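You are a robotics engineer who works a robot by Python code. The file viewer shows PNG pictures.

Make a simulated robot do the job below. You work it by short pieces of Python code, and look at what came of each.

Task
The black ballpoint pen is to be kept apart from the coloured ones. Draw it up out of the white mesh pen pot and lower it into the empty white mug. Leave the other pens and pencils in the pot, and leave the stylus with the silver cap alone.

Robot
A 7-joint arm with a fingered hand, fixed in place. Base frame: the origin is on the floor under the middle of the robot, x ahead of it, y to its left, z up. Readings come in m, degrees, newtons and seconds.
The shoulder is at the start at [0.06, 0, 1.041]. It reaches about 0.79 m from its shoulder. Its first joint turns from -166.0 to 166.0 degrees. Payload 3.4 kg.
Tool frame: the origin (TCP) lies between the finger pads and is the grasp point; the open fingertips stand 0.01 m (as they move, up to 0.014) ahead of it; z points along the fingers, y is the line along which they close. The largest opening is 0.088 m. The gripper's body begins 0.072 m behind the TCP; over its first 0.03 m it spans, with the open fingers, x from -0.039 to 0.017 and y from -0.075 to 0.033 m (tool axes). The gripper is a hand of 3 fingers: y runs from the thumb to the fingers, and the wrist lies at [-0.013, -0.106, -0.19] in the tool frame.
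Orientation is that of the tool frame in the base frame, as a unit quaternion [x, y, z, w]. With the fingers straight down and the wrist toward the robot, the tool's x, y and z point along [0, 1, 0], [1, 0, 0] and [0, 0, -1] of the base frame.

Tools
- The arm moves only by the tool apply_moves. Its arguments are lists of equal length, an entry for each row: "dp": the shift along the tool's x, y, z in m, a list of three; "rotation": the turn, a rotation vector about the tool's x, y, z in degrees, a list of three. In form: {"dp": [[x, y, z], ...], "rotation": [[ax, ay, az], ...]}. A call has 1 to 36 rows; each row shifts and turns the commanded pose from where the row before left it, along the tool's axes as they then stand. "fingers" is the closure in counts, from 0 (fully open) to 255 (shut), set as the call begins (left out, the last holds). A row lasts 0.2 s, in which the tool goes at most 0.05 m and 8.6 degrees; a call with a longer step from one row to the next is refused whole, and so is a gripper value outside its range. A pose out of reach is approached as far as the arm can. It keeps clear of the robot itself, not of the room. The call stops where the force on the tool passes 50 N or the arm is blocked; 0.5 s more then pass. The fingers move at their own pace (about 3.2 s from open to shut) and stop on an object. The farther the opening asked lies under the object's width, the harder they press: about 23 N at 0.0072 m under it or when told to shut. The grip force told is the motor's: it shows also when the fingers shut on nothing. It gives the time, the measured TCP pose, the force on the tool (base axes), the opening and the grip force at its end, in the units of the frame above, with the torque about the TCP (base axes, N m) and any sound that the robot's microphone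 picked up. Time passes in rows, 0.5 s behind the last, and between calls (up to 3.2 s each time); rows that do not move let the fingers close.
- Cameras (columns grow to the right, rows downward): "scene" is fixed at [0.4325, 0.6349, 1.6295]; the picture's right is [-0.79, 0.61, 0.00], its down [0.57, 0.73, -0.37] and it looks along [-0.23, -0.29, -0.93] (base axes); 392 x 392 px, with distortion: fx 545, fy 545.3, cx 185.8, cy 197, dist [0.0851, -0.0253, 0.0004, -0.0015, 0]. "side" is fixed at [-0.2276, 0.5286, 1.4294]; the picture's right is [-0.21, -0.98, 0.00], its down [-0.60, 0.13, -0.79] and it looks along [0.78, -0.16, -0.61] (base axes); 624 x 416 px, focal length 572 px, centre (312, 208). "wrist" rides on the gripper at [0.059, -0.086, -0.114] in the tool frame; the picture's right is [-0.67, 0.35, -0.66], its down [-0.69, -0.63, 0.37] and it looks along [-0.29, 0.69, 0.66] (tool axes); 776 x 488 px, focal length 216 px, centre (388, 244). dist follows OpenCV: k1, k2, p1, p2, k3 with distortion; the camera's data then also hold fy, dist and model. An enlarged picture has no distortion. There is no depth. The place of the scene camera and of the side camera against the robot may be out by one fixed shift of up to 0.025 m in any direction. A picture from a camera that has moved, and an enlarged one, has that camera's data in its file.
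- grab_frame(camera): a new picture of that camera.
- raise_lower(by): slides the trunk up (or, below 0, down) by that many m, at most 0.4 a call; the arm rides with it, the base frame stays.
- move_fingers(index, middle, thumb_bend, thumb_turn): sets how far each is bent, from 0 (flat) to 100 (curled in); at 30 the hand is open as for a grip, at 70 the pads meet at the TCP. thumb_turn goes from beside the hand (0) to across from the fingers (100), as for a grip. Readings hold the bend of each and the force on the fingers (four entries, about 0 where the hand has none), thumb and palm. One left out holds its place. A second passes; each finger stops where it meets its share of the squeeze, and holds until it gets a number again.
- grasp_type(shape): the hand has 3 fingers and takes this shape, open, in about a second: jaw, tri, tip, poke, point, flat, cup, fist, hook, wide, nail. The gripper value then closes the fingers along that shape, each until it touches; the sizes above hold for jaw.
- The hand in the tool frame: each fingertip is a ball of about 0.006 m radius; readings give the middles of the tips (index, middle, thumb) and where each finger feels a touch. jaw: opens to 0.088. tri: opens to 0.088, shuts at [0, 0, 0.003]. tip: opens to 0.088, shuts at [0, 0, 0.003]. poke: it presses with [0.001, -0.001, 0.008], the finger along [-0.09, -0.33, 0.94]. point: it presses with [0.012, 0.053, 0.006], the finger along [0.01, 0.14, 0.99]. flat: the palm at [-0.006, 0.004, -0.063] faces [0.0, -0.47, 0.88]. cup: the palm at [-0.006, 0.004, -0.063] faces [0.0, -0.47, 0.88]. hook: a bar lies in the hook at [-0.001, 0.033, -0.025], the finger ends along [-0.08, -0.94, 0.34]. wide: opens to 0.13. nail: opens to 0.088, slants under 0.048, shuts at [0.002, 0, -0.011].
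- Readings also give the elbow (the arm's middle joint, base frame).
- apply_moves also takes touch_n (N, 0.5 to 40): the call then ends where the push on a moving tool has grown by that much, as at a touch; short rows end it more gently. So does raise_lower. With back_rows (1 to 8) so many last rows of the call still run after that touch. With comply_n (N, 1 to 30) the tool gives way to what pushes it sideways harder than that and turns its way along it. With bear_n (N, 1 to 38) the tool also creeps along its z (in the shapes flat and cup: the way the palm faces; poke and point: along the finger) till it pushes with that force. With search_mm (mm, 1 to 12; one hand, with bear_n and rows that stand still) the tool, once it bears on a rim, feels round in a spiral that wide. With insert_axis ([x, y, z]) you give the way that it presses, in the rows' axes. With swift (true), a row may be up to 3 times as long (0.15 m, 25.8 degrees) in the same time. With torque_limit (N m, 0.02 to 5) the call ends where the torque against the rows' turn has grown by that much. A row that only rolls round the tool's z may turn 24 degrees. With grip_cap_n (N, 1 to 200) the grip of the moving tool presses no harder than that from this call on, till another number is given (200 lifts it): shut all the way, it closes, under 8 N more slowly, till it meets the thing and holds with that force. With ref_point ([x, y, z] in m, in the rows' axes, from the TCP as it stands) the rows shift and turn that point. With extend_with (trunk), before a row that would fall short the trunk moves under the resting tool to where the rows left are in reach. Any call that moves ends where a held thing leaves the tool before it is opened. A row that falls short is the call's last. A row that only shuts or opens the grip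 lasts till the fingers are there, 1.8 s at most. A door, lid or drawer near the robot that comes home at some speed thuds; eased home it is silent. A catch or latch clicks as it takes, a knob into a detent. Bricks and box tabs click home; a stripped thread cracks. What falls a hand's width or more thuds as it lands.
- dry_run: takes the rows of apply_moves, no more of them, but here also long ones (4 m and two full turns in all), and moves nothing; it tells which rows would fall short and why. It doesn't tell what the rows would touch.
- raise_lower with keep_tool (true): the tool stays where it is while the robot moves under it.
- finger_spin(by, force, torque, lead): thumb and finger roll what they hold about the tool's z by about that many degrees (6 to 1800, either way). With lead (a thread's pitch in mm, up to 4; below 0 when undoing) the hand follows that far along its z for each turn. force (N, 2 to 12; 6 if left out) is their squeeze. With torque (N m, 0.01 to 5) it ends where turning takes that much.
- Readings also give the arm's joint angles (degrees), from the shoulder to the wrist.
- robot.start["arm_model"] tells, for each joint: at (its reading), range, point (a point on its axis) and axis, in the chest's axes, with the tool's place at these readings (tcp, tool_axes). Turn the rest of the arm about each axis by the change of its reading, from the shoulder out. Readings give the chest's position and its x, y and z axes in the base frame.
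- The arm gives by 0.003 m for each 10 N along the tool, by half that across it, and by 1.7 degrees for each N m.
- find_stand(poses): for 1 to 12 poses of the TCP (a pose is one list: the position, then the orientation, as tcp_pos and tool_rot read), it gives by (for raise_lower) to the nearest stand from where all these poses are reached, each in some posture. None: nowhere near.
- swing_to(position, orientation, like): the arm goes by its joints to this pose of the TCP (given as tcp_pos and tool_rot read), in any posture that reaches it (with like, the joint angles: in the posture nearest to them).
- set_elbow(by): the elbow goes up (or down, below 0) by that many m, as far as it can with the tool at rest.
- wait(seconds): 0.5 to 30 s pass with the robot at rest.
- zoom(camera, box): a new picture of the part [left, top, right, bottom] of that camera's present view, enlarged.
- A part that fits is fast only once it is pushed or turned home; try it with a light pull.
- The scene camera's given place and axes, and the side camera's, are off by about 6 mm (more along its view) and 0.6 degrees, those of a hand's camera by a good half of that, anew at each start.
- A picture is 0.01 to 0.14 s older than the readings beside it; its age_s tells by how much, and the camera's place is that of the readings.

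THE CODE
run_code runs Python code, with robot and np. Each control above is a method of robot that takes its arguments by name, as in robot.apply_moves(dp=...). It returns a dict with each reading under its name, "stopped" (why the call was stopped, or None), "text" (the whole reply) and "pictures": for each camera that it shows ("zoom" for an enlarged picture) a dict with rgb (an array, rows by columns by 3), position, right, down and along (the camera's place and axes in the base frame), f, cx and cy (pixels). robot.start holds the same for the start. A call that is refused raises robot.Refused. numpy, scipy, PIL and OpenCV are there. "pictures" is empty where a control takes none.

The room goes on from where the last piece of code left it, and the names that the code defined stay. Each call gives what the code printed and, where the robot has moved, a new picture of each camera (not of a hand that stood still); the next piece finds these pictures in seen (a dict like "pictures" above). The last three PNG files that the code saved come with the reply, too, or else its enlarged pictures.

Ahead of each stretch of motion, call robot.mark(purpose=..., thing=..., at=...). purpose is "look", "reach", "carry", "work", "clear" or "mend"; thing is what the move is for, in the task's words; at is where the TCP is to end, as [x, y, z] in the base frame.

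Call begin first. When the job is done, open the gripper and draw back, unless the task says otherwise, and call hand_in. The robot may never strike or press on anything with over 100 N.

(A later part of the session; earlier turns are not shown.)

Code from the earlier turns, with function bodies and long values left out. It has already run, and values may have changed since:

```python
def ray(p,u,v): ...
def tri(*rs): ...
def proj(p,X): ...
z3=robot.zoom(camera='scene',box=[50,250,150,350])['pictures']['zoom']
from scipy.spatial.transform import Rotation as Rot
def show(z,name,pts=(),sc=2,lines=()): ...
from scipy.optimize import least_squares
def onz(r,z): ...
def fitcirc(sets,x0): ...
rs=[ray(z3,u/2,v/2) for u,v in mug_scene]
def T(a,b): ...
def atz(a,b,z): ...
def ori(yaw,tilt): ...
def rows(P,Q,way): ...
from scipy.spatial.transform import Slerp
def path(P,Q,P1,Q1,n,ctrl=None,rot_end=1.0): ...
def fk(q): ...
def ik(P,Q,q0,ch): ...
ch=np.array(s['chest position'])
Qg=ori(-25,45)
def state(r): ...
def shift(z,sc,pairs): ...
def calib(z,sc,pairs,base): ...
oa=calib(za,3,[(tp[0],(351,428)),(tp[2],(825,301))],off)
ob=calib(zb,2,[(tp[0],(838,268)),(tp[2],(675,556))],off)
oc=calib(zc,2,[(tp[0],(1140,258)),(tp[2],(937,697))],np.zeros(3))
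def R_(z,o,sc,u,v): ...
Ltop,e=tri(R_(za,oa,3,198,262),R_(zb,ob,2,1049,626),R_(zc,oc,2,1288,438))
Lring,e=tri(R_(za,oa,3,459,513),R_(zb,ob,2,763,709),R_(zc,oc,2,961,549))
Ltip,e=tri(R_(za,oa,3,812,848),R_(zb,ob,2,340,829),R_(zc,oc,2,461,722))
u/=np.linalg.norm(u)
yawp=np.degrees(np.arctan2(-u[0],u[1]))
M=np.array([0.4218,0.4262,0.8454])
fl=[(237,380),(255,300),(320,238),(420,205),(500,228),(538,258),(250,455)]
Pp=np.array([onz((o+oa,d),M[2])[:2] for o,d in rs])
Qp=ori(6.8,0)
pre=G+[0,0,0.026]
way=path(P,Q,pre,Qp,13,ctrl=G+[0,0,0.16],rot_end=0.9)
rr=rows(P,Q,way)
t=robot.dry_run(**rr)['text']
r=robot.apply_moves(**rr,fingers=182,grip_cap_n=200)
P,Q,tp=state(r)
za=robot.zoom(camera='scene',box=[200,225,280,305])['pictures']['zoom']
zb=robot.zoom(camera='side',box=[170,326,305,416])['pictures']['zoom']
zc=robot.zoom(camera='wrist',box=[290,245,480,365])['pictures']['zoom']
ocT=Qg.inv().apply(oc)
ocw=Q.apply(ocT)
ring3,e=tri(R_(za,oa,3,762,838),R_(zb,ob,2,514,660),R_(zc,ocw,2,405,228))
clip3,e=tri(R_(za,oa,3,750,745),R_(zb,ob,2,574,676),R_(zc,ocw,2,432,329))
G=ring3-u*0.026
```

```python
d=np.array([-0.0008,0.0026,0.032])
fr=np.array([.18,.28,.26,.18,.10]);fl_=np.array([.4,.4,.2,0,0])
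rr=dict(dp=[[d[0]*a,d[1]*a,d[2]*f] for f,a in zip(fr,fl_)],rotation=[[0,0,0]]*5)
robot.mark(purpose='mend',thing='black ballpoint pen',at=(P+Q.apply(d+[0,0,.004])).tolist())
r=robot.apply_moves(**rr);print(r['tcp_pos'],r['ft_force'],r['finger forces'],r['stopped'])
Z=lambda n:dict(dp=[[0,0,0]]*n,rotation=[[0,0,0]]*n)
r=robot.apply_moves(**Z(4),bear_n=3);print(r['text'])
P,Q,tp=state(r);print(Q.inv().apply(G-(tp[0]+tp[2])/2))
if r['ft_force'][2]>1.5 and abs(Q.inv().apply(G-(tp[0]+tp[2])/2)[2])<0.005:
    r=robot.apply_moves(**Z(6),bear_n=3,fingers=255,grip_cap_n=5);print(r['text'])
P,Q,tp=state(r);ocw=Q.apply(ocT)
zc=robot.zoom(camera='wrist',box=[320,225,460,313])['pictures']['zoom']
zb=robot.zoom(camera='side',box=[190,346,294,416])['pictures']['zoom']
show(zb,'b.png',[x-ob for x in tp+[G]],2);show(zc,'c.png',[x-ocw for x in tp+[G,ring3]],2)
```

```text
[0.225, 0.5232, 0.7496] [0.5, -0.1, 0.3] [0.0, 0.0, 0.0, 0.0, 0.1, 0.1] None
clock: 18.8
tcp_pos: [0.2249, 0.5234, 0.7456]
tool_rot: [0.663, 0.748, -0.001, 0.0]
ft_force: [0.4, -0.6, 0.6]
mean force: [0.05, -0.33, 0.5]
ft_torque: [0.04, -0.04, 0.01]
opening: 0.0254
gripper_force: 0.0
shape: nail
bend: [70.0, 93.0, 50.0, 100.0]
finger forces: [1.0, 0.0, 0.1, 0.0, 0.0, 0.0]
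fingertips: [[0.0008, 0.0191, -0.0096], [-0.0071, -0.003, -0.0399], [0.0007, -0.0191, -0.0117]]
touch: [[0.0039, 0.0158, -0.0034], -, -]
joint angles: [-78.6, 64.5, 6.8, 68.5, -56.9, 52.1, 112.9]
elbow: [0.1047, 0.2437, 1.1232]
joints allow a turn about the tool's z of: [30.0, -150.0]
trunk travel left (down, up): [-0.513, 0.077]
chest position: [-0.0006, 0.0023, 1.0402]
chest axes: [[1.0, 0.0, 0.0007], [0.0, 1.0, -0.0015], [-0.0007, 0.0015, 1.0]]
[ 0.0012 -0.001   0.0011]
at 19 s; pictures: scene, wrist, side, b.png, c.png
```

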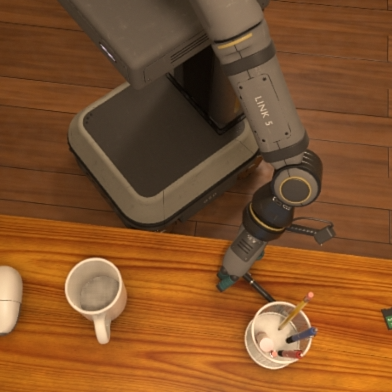

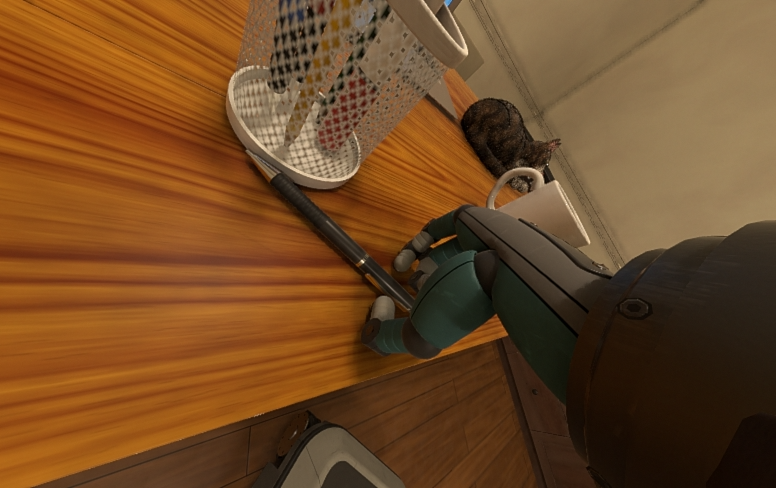

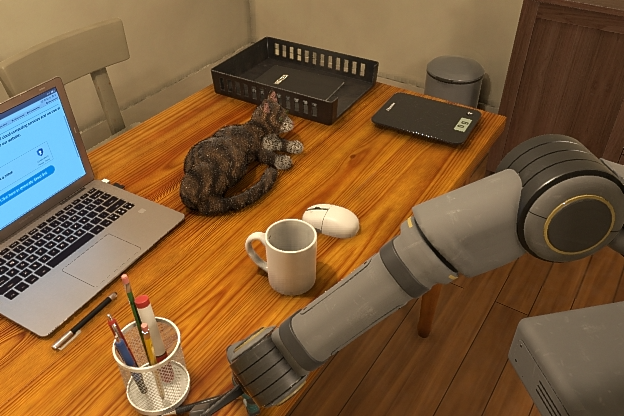

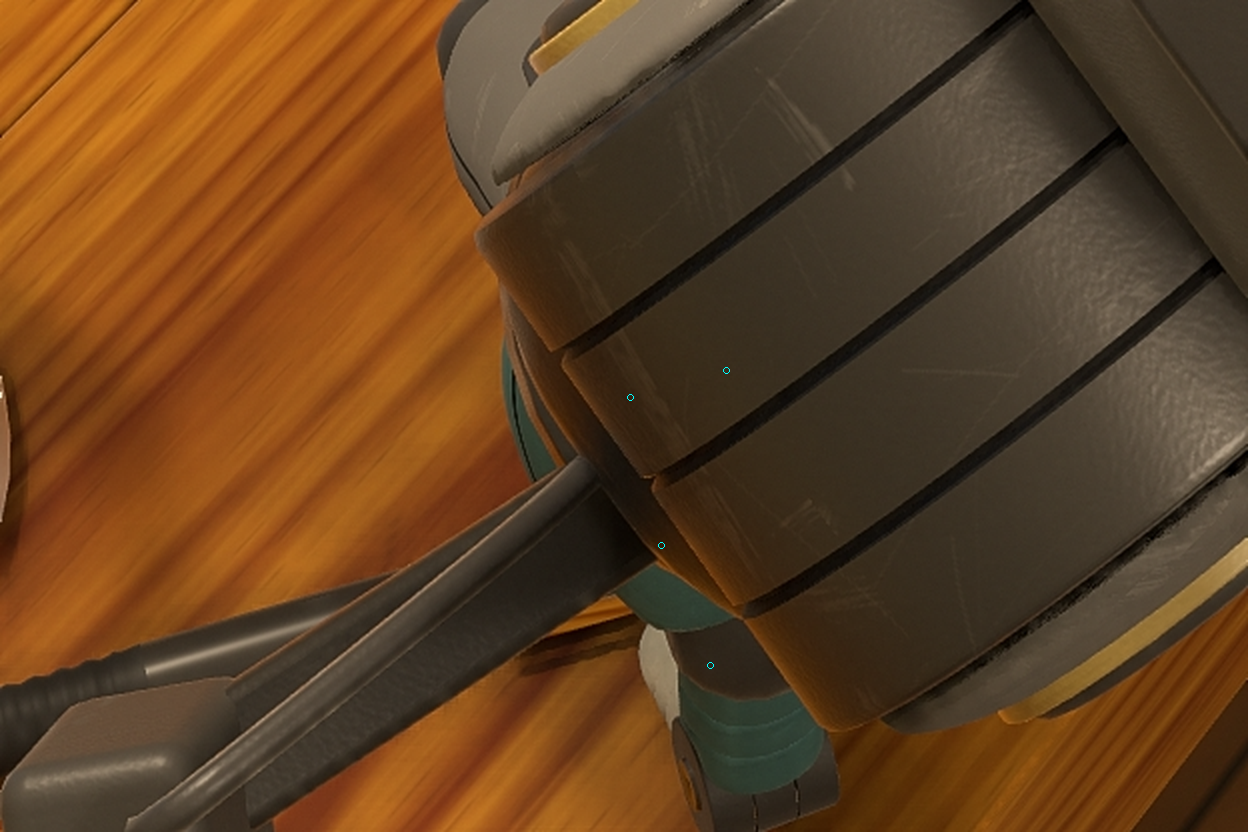

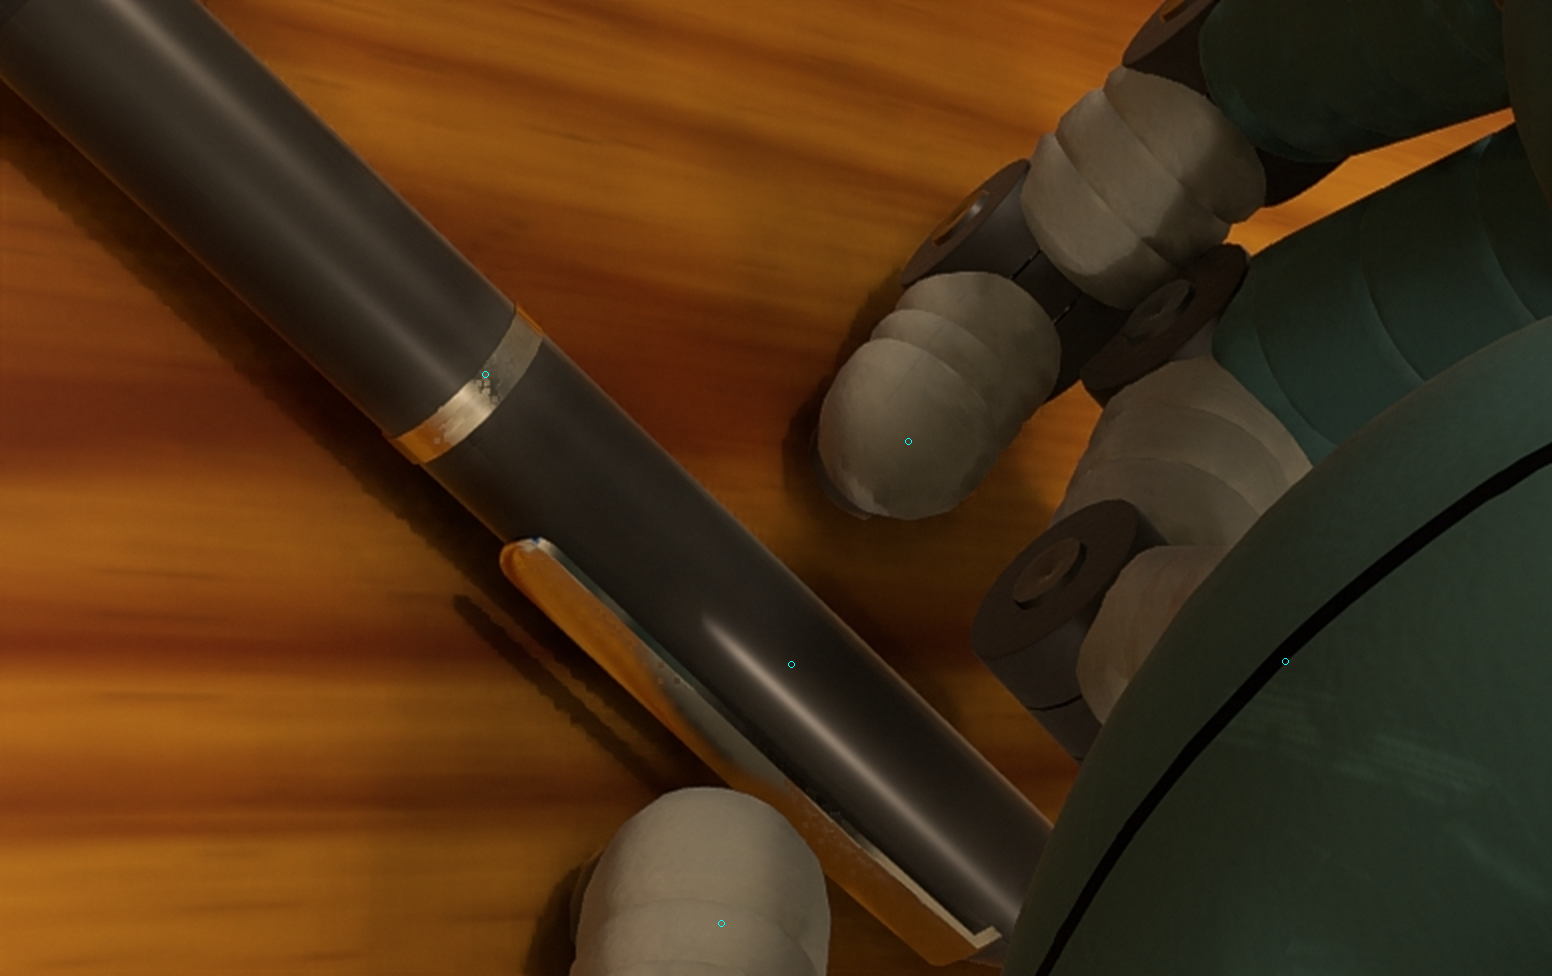

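```python
robot.mark(purpose='mend',thing='black ballpoint pen',at=(P-[0,0,.001]).tolist())
r=robot.apply_moves(**Z(3),bear_n=3);print(r['tcp_pos'],r['ft_force'],r['finger forces'])
r=robot.apply_moves(**Z(6),bear_n=3,fingers=255,grip_cap_n=5);print(r['text'])
P,Q,tp=state(r);ocw=Q.apply(ocT)
zc=robot.zoom(camera='wrist',box=[320,235,460,323])['pictures']['zoom']
show(zc,'c.png',[x-ocw for x in tp+[G,ring3]],2)
```

```text
[0.2248, 0.5236, 0.7451] [-0.3, 0.4, 1.8] [2.7, 0.0, 0.1, 0.0, 0.0, 0.0]
clock: 22.0
tcp_pos: [0.2253, 0.5235, 0.7447]
tool_rot: [0.663, 0.748, -0.001, 0.0]
ft_force: [-0.6, -1.1, 2.3]
mean force: [0.4, -0.3, 2.95]
ft_torque: [0.02, 0.0, 0.02]
opening: 0.0079
gripper_force: 4.9
shape: nail
bend: [74.0, 100.0, 50.0, 100.0]
finger forces: [5.9, 0.0, 0.1, 0.1, 4.5, 0.0]
fingertips: [[0.0032, 0.0084, -0.0109], [-0.0067, -0.0022, -0.0476], [0.0026, -0.0131, -0.0129]]
touch: [[0.0041, 0.0065, -0.0091], -, [0.0019, -0.0082, -0.0114]]
joint angles: [-78.7, 64.7, 6.7, 68.3, -56.9, 52.0, 112.9]
elbow: [0.1013, 0.2451, 1.1201]
joints allow a turn about the tool's z of: [30.0, -150.0]
trunk travel left (down, up): [-0.513, 0.077]
chest position: [-0.0007, 0.0021, 1.0402]
chest axes: [[1.0, 0.0, 0.0008], [0.0, 1.0, -0.0013], [-0.0008, 0.0013, 1.0]]
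at 22 s; pictures: scene, wrist, side, c.png
```

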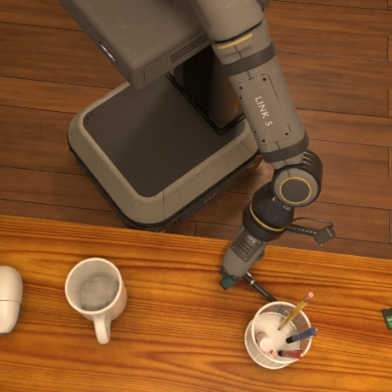

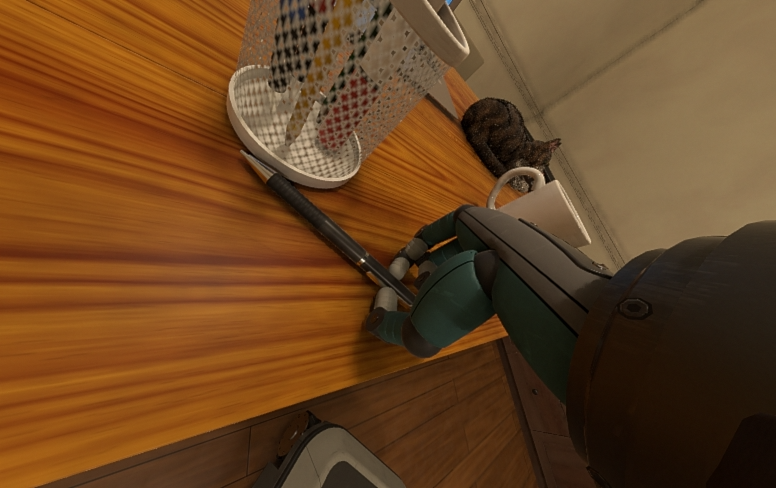

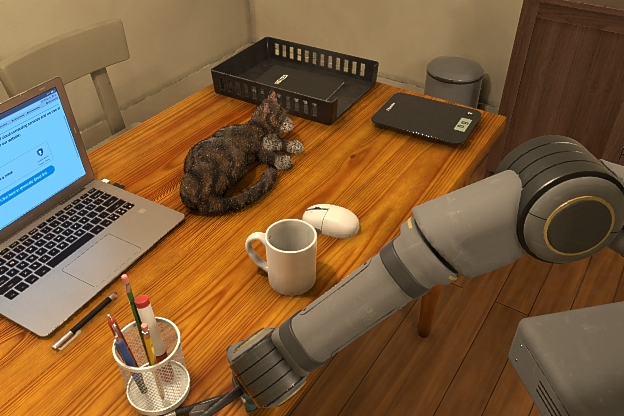

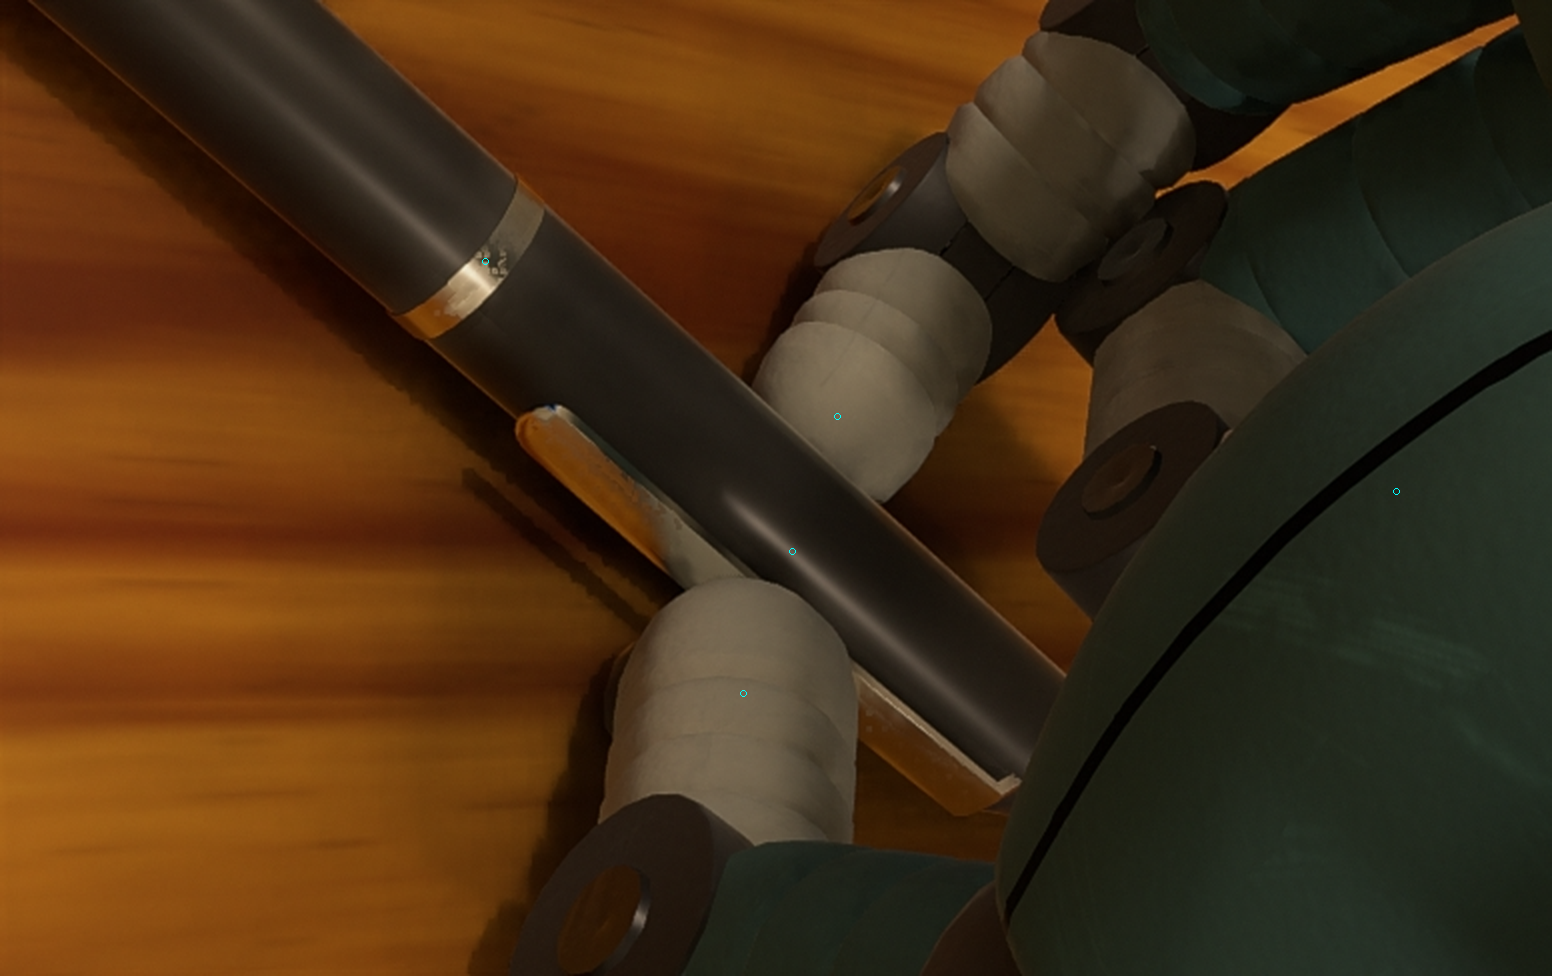

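```python
robot.mark(purpose='mend',thing='black ballpoint pen',at=(P+[-0.004,0,.032]).tolist())
r=robot.apply_moves(dp=[[0,0,-.008],[0,-.001,-.008],[0,-.0015,-.008],[0,-.0015,-.008]],rotation=[[0,0,0]]*4);print(r['text'])
P,Q,tp=state(r);ocw=Q.apply(ocT)
zc=robot.zoom(camera='wrist',box=[320,235,460,323])['pictures']['zoom']
show(zc,'c.png',[x-ocw for x in tp],2)
zd=robot.zoom(camera='wrist',box=[190,120,490,320])['pictures']['zoom']
show(zd,'b.png',[],2)
za=robot.zoom(camera='scene',box=[215,240,305,330])['pictures']['zoom']
show(za,'a.png',[],3)
```

```text
clock: 23.4
tcp_pos: [0.2199, 0.5238, 0.7761]
tool_rot: [0.663, 0.748, -0.001, 0.0]
ft_force: [1.0, -0.5, -0.2]
ft_torque: [0.01, 0.0, 0.01]
opening: 0.0074
gripper_force: 5.1
shape: nail
bend: [74.0, 100.0, 50.0, 100.0]
finger forces: [3.6, 0.0, 0.0, 0.0, 3.6, 0.1]
fingertips: [[0.0037, 0.0077, -0.0105], [-0.0067, -0.0022, -0.0476], [0.0026, -0.0131, -0.0129]]
touch: [[0.0033, 0.005, -0.0095], -, [0.0025, -0.0081, -0.0112]]
joint angles: [-78.6, 59.7, 7.5, 71.1, -55.7, 53.9, 111.3]
elbow: [0.1046, 0.2378, 1.1439]
joints allow a turn about the tool's z of: [30.0, -70.0]
trunk travel left (down, up): [-0.513, 0.077]
chest position: [-0.0006, 0.0024, 1.0402]
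chest axes: [[1.0, 0.0, 0.0007], [0.0, 1.0, -0.0016], [-0.0007, 0.0016, 1.0]]
at 23 s; pictures: scene, wrist, side, c.png, b.png, a.png
```

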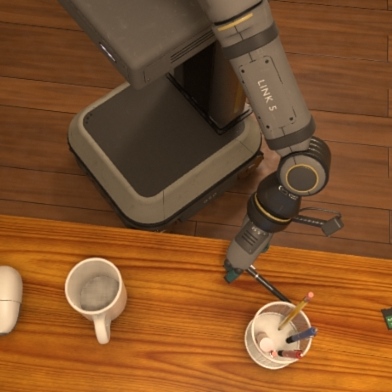

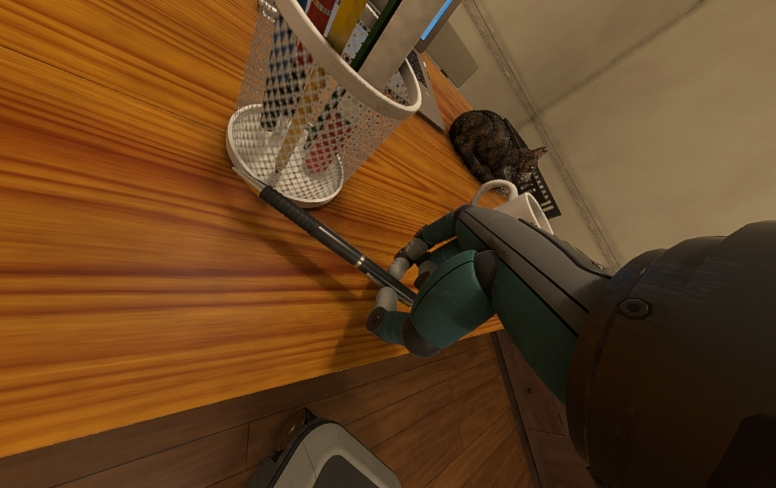

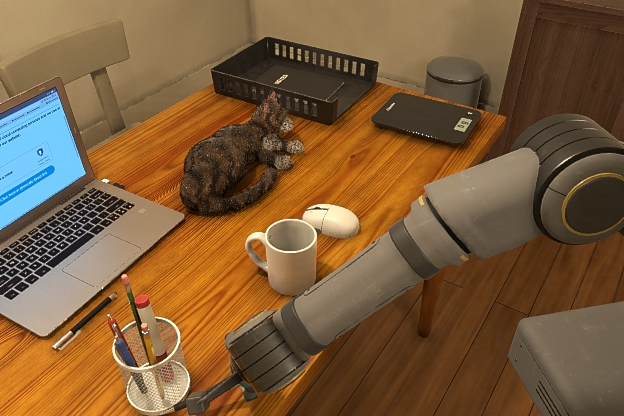

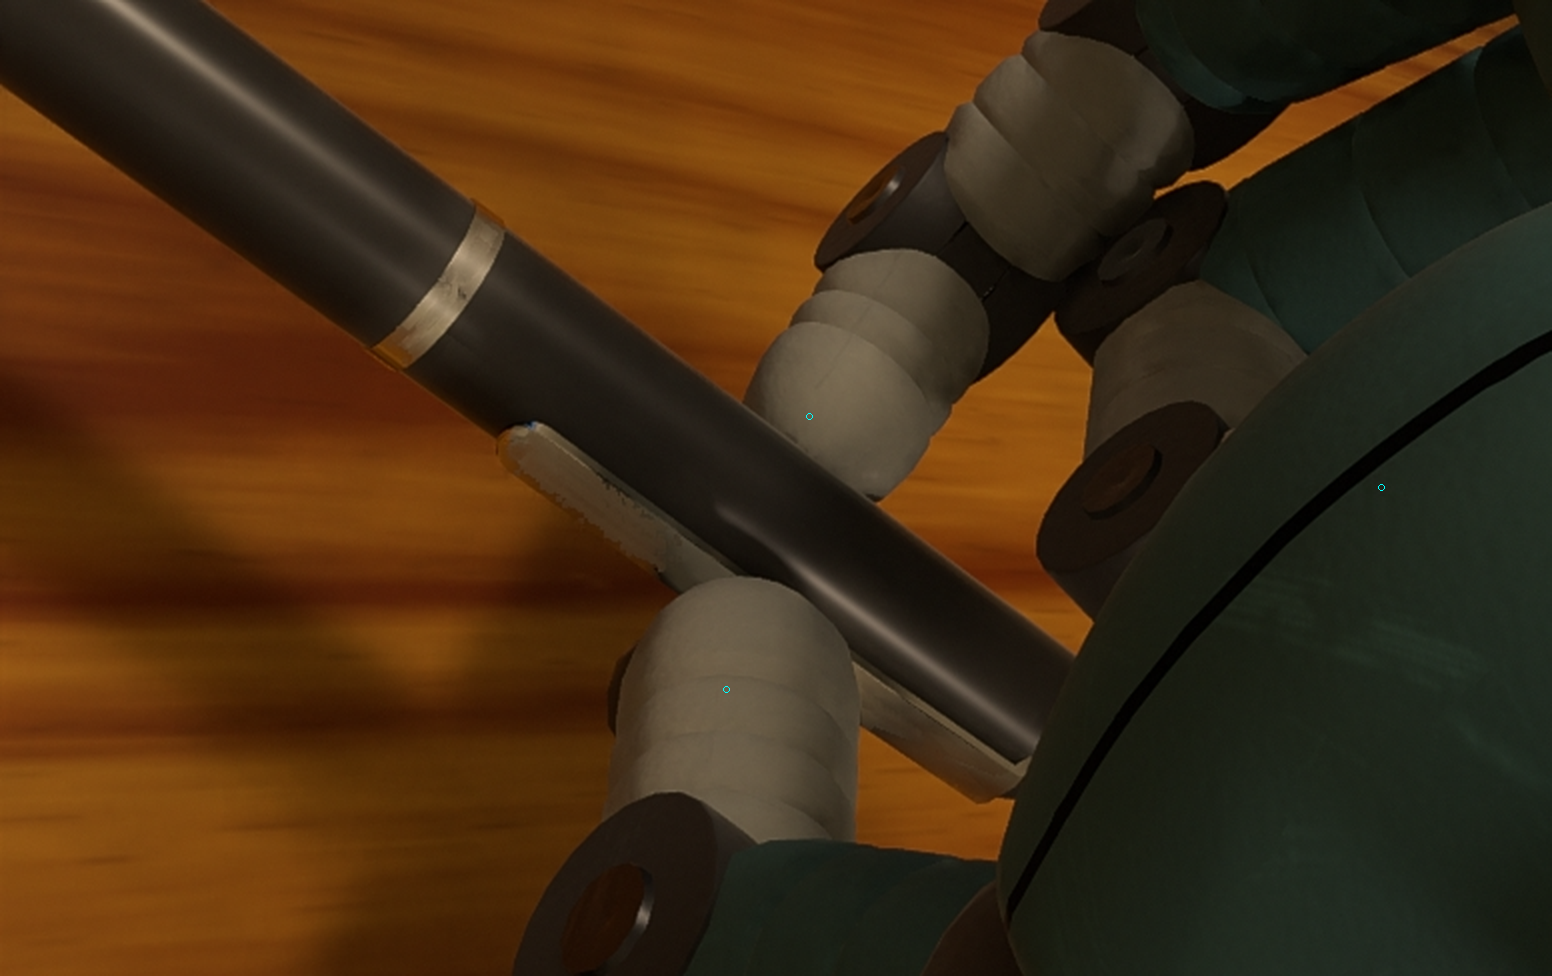

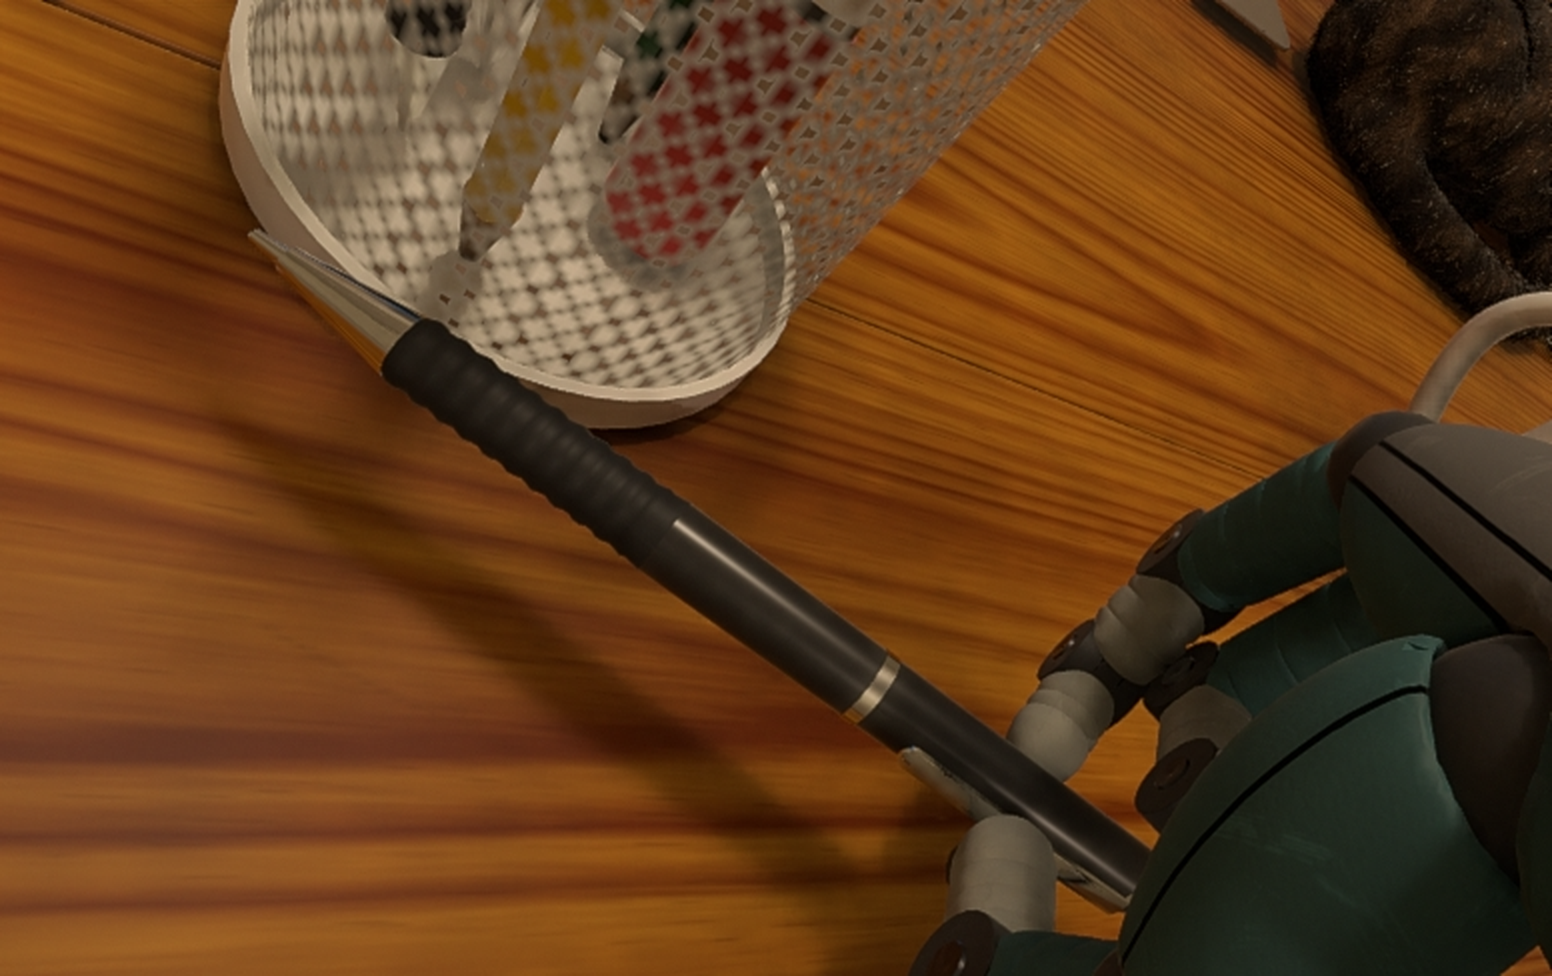

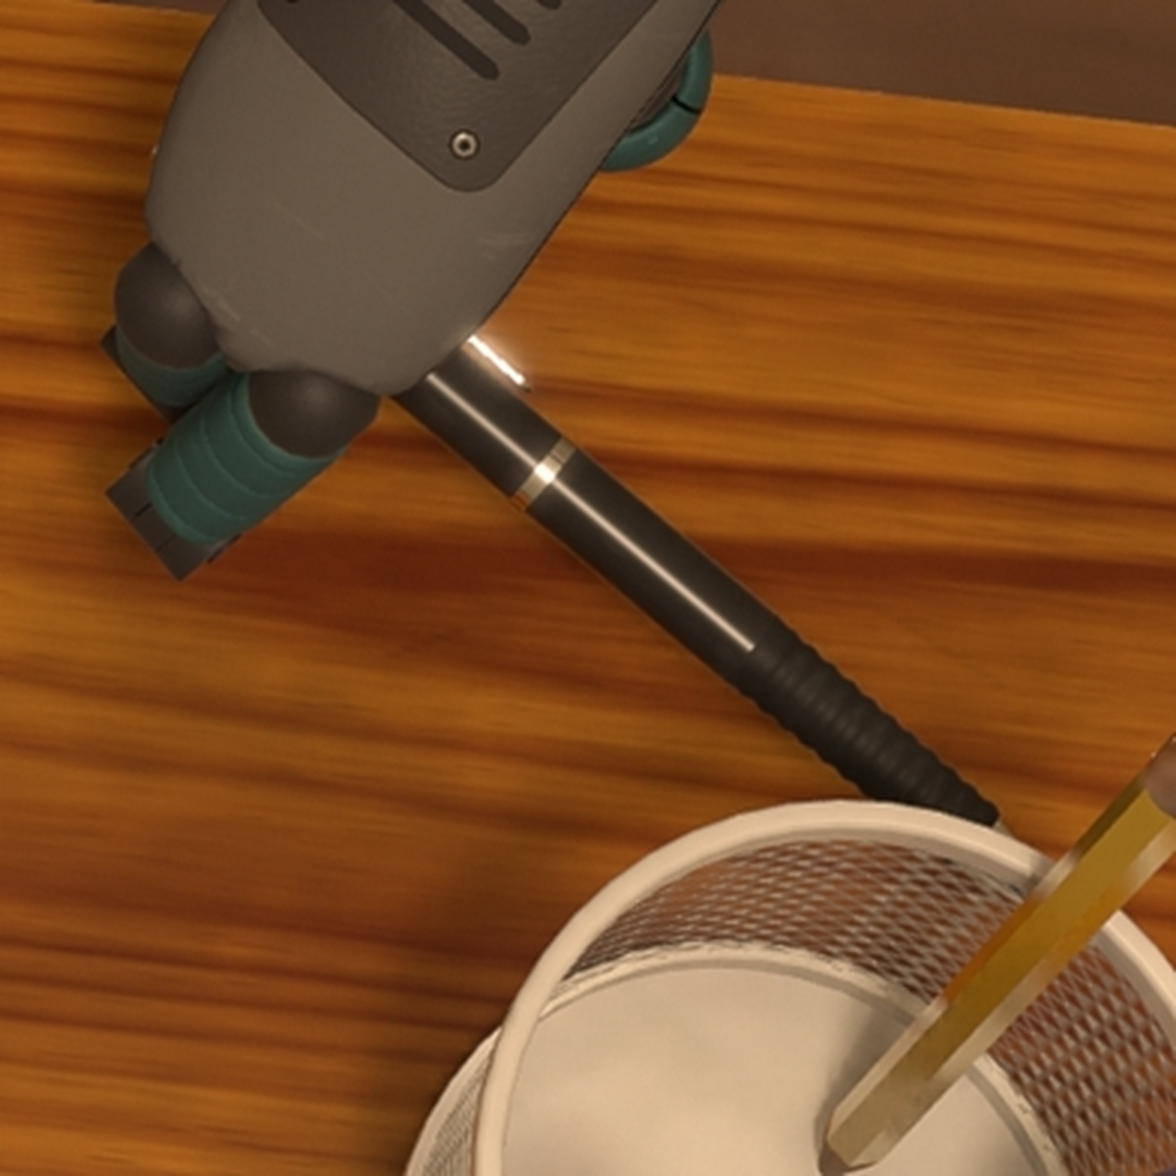

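```python
ringW,e=tri(R_(za,oa,3,545,474),R_(zc,ocw,2,439,283));print(ringW,e)
endW,e=tri(R_(za,oa,3,972,838),R_(zd,ocw,2,402,346));print(endW,e)
dn=endW-ringW;dn/=np.linalg.norm(dn)
tipW,e=tri((ringW,dn),R_(zd,ocw,2,251,232));print(tipW,e,np.linalg.norm(tipW-ringW))
tipW=ringW+dn*0.083
tipT=Q.inv().apply(tipW-P);dnT=Q.inv().apply(dn);print(tipT,dnT,Q.inv().apply(ringW-P)-dnT*0.024)
Qm=ori(60,-70)
axm=-Qm.apply(dnT);h=np.r_[axm[:2],0];lean=np.linalg.norm(h);h/=lean;print(axm,np.degrees(np.arcsin(lean)))
tipgoal=M+h*(0.026-0.085*lean/axm[2])+[0,0,0.022]
Pm=tipgoal-Qm.apply(tipT);print(tipgoal,Pm)
def bez(Ps,u):
    Ps=[np.array(p) for p in Ps]
    while len(Ps)>1: Ps=[(1-u)*a+u*b for a,b in zip(Ps,Ps[1:])]
    return Ps[0]
n=26;sl=Slerp([0,1],Rot.concatenate([Q,Qm]));way=[]
for i in range(1,n+1):
    t=i/n;uu=0.9*(t*t*(3-2*t))+0.1*t
    w=min(1,uu/0.9);w=1-(1-w)**1.4
    way.append((bez([P,P+[0,0,.13],[0.31,0.53,Pm[2]+0.015],Pm],uu),sl(w)))
pot=np.array([0.254,0.636])
for p,q in way:
    pen=[p+q.apply(tipT-dnT*k) for k in np.linspace(0,.14,15)];cam=p+q.apply([0.059,-0.086,-0.114])
    print(p.round(3),pen[0].round(3),'pot %.3f'%min(np.linalg.norm(x[:2]-pot)-.042 for x in pen),'mug %.3f'%(np.linalg.norm(pen[0][:2]-M[:2])-.04),'edge %.3f'%((pen[7][:2]-[.2326,.4458])@[.7,.71]),cam.round(3))
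rr=rows(P,Q,way);print(np.linalg.norm(rr['dp'],axis=1).max(),np.linalg.norm(rr['rotation'],axis=1).max())
print(robot.dry_run(**rows(P,Q,way+[(Pm-[0,0,.11],Qm)]))['text'])
```

```text
[0.2153 0.5506 0.7827] [0.000134539887929458, 0.00013453988792956772]
[0.202  0.6144 0.7771] [0.0013374432572899224, 0.0013374432572901326]
[0.1981 0.6333 0.7755] [0.00013928462033665668, 0.00013928462033662117] 0.08472445275853428
[ 0.1096 -0.0084  0.0004] [ 0.9927 -0.0852  0.0849] [ 0.0033  0.0007 -0.0087]
[ 0.2676 -0.0561  0.9619] 15.864488121861722
[0.4236 0.4258 0.8674] [0.46   0.4146 0.9705]
[0.22  0.524 0.779] [0.197 0.631 0.777] pot 0.014 mug 0.264 edge 0.069 [0.126 0.573 0.892]
[0.22  0.524 0.785] [0.196 0.631 0.78 ] pot 0.016 mug 0.265 edge 0.069 [0.124 0.574 0.895]
[0.22  0.524 0.793] [0.193 0.63  0.784] pot 0.018 mug 0.266 edge 0.068 [0.12  0.575 0.899]
[0.221 0.524 0.804] [0.191 0.628 0.789] pot 0.021 mug 0.267 edge 0.068 [0.116 0.576 0.904]
[0.223 0.524 0.816] [0.189 0.626 0.794] pot 0.023 mug 0.267 edge 0.067 [0.112 0.577 0.91 ]
[0.225 0.524 0.829] [0.188 0.623 0.8  ] pot 0.024 mug 0.266 edge 0.067 [0.109 0.577 0.916]
[0.229 0.524 0.844] [0.188 0.619 0.807] pot 0.025 mug 0.263 edge 0.068 [0.106 0.576 0.921]
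[0.234 0.523 0.858] [0.19  0.613 0.813] pot 0.025 mug 0.258 edge 0.069 [0.106 0.574 0.927]
[0.241 0.522 0.873] [0.195 0.606 0.82 ] pot 0.024 mug 0.250 edge 0.071 [0.107 0.571 0.932]
[0.249 0.521 0.888] [0.201 0.598 0.827] pot 0.023 mug 0.240 edge 0.073 [0.11  0.566 0.937]
[0.259 0.519 0.902] [0.21  0.589 0.833] pot 0.022 mug 0.227 edge 0.077 [0.115 0.559 0.942]
[0.271 0.516 0.916] [0.221 0.579 0.84 ] pot 0.024 mug 0.212 edge 0.081 [0.123 0.551 0.946]
[0.284 0.512 0.928] [0.235 0.567 0.846] pot 0.030 mug 0.194 edge 0.085 [0.133 0.541 0.949]
[0.298 0.508 0.938] [0.25  0.554 0.851] pot 0.040 mug 0.174 edge 0.090 [0.146 0.53  0.952]
[0.314 0.502 0.948] [0.268 0.541 0.856] pot 0.054 mug 0.152 edge 0.095 [0.16  0.517 0.954]
[0.33  0.494 0.955] [0.286 0.527 0.86 ] pot 0.072 mug 0.129 edge 0.100 [0.176 0.504 0.955]
[0.348 0.486 0.961] [0.305 0.512 0.863] pot 0.092 mug 0.105 edge 0.105 [0.193 0.49  0.956]
[0.365 0.477 0.966] [0.325 0.498 0.866] pot 0.113 mug 0.081 edge 0.110 [0.211 0.476 0.957]
[0.382 0.468 0.969] [0.343 0.484 0.868] pot 0.134 mug 0.057 edge 0.114 [0.228 0.462 0.957]
[0.399 0.457 0.971] [0.361 0.471 0.869] pot 0.155 mug 0.035 edge 0.118 [0.245 0.449 0.956]
[0.414 0.447 0.972] [0.378 0.459 0.869] pot 0.174 mug 0.015 edge 0.121 [0.261 0.437 0.956]
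[0.428 0.438 0.972] [0.392 0.449 0.869] pot 0.190 mug -0.002 edge 0.124 [0.275 0.427 0.956]
[0.44  0.429 0.972] [0.404 0.441 0.869] pot 0.204 mug -0.017 edge 0.126 [0.287 0.419 0.955]
[0.45  0.422 0.971] [0.413 0.434 0.868] pot 0.216 mug -0.029 edge 0.128 [0.297 0.411 0.955]
[0.457 0.417 0.971] [0.42  0.428 0.868] pot 0.224 mug -0.037 edge 0.129 [0.303 0.406 0.954]
[0.46  0.415 0.97 ] [0.424 0.426 0.867] pot 0.228 mug -0.038 edge 0.130 [0.307 0.404 0.954]
0.0201339276421269 5.856951960180757
every row is in reach
fingertips at the last pose, as now bent (base frame): [[0.456, 0.425, 0.861], [0.423, 0.433, 0.884], [0.444, 0.408, 0.863]]
at 23 s; pictures: scene, wrist, side
```

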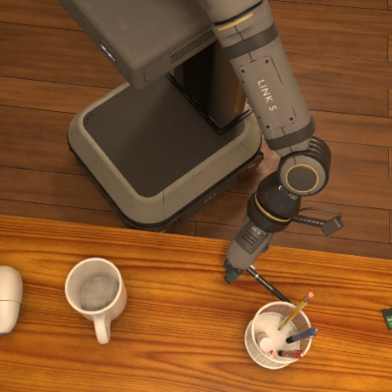

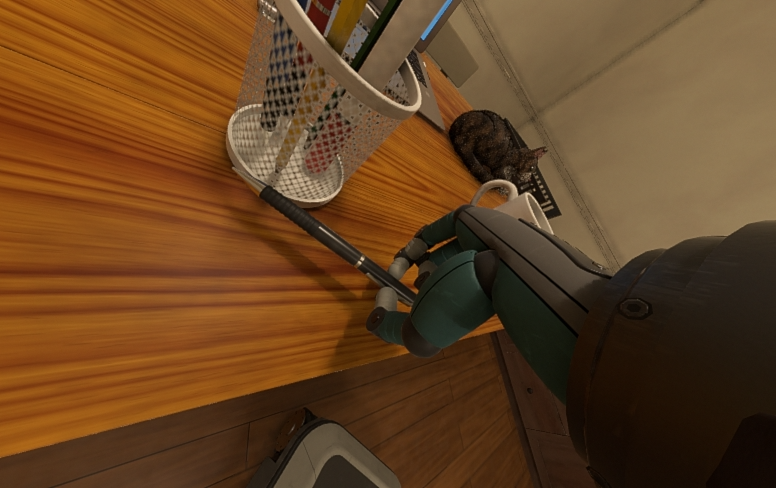

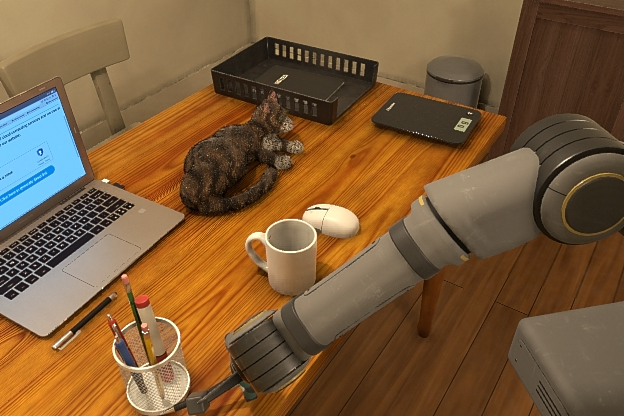

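```python
robot.mark(purpose='carry',thing='black ballpoint pen',at=Pm.tolist())
r=robot.apply_moves(**rr);print(r['text'])
P,Q,tp=state(r);ocw=Q.apply(ocT)
za=robot.zoom(camera='scene',box=[20,220,140,340])['pictures']['zoom']
zb=robot.zoom(camera='side',box=[180,140,420,300])['pictures']['zoom']
zc=robot.zoom(camera='wrist',box=[130,90,490,330])['pictures']['zoom']
circ=[M+0.04*np.array([np.cos(a),np.sin(a),0]) for a in np.linspace(0,2*np.pi,40)]
tw=P+Q.apply(tipT)
show(za,'a.png',[tw-oa],3,[[c-oa for c in circ]]);show(zb,'b.png',[tw-ob],2,[[c-ob for c in circ]]);show(zc,'c.png',[tw-ocw],2,[[c-ocw for c in circ]])
```

```text
clock: 29.4
tcp_pos: [0.4613, 0.413, 0.971]
tool_rot: [0.212, 0.791, -0.15, 0.555]
ft_force: [-0.6, 0.2, 0.6]
ft_torque: [-0.02, 0.02, 0.0]
opening: 0.0072
gripper_force: 5.0
shape: nail
bend: [74.0, 100.0, 50.0, 100.0]
finger forces: [3.6, 0.0, 0.1, 0.1, 3.8, 0.1]
fingertips: [[0.0037, 0.0077, -0.0105], [-0.0067, -0.0022, -0.0476], [0.0028, -0.0126, -0.0108]]
touch: [[0.0035, 0.0044, -0.0083], -, [0.003, -0.0079, -0.0106]]
joint angles: [-72.3, 39.9, -10.8, 90.2, -95.1, 49.1, 51.1]
elbow: [0.1245, 0.1812, 1.2174]
joints allow a turn about the tool's z of: [90.0, -80.0]
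trunk travel left (down, up): [-0.513, 0.077]
chest position: [-0.0003, 0.0021, 1.0402]
chest axes: [[1.0, 0.0, 0.0005], [0.0, 1.0, -0.0014], [-0.0005, 0.0014, 1.0]]
at 29 s; pictures: scene, wrist, side, a.png, b.png, c.png
```

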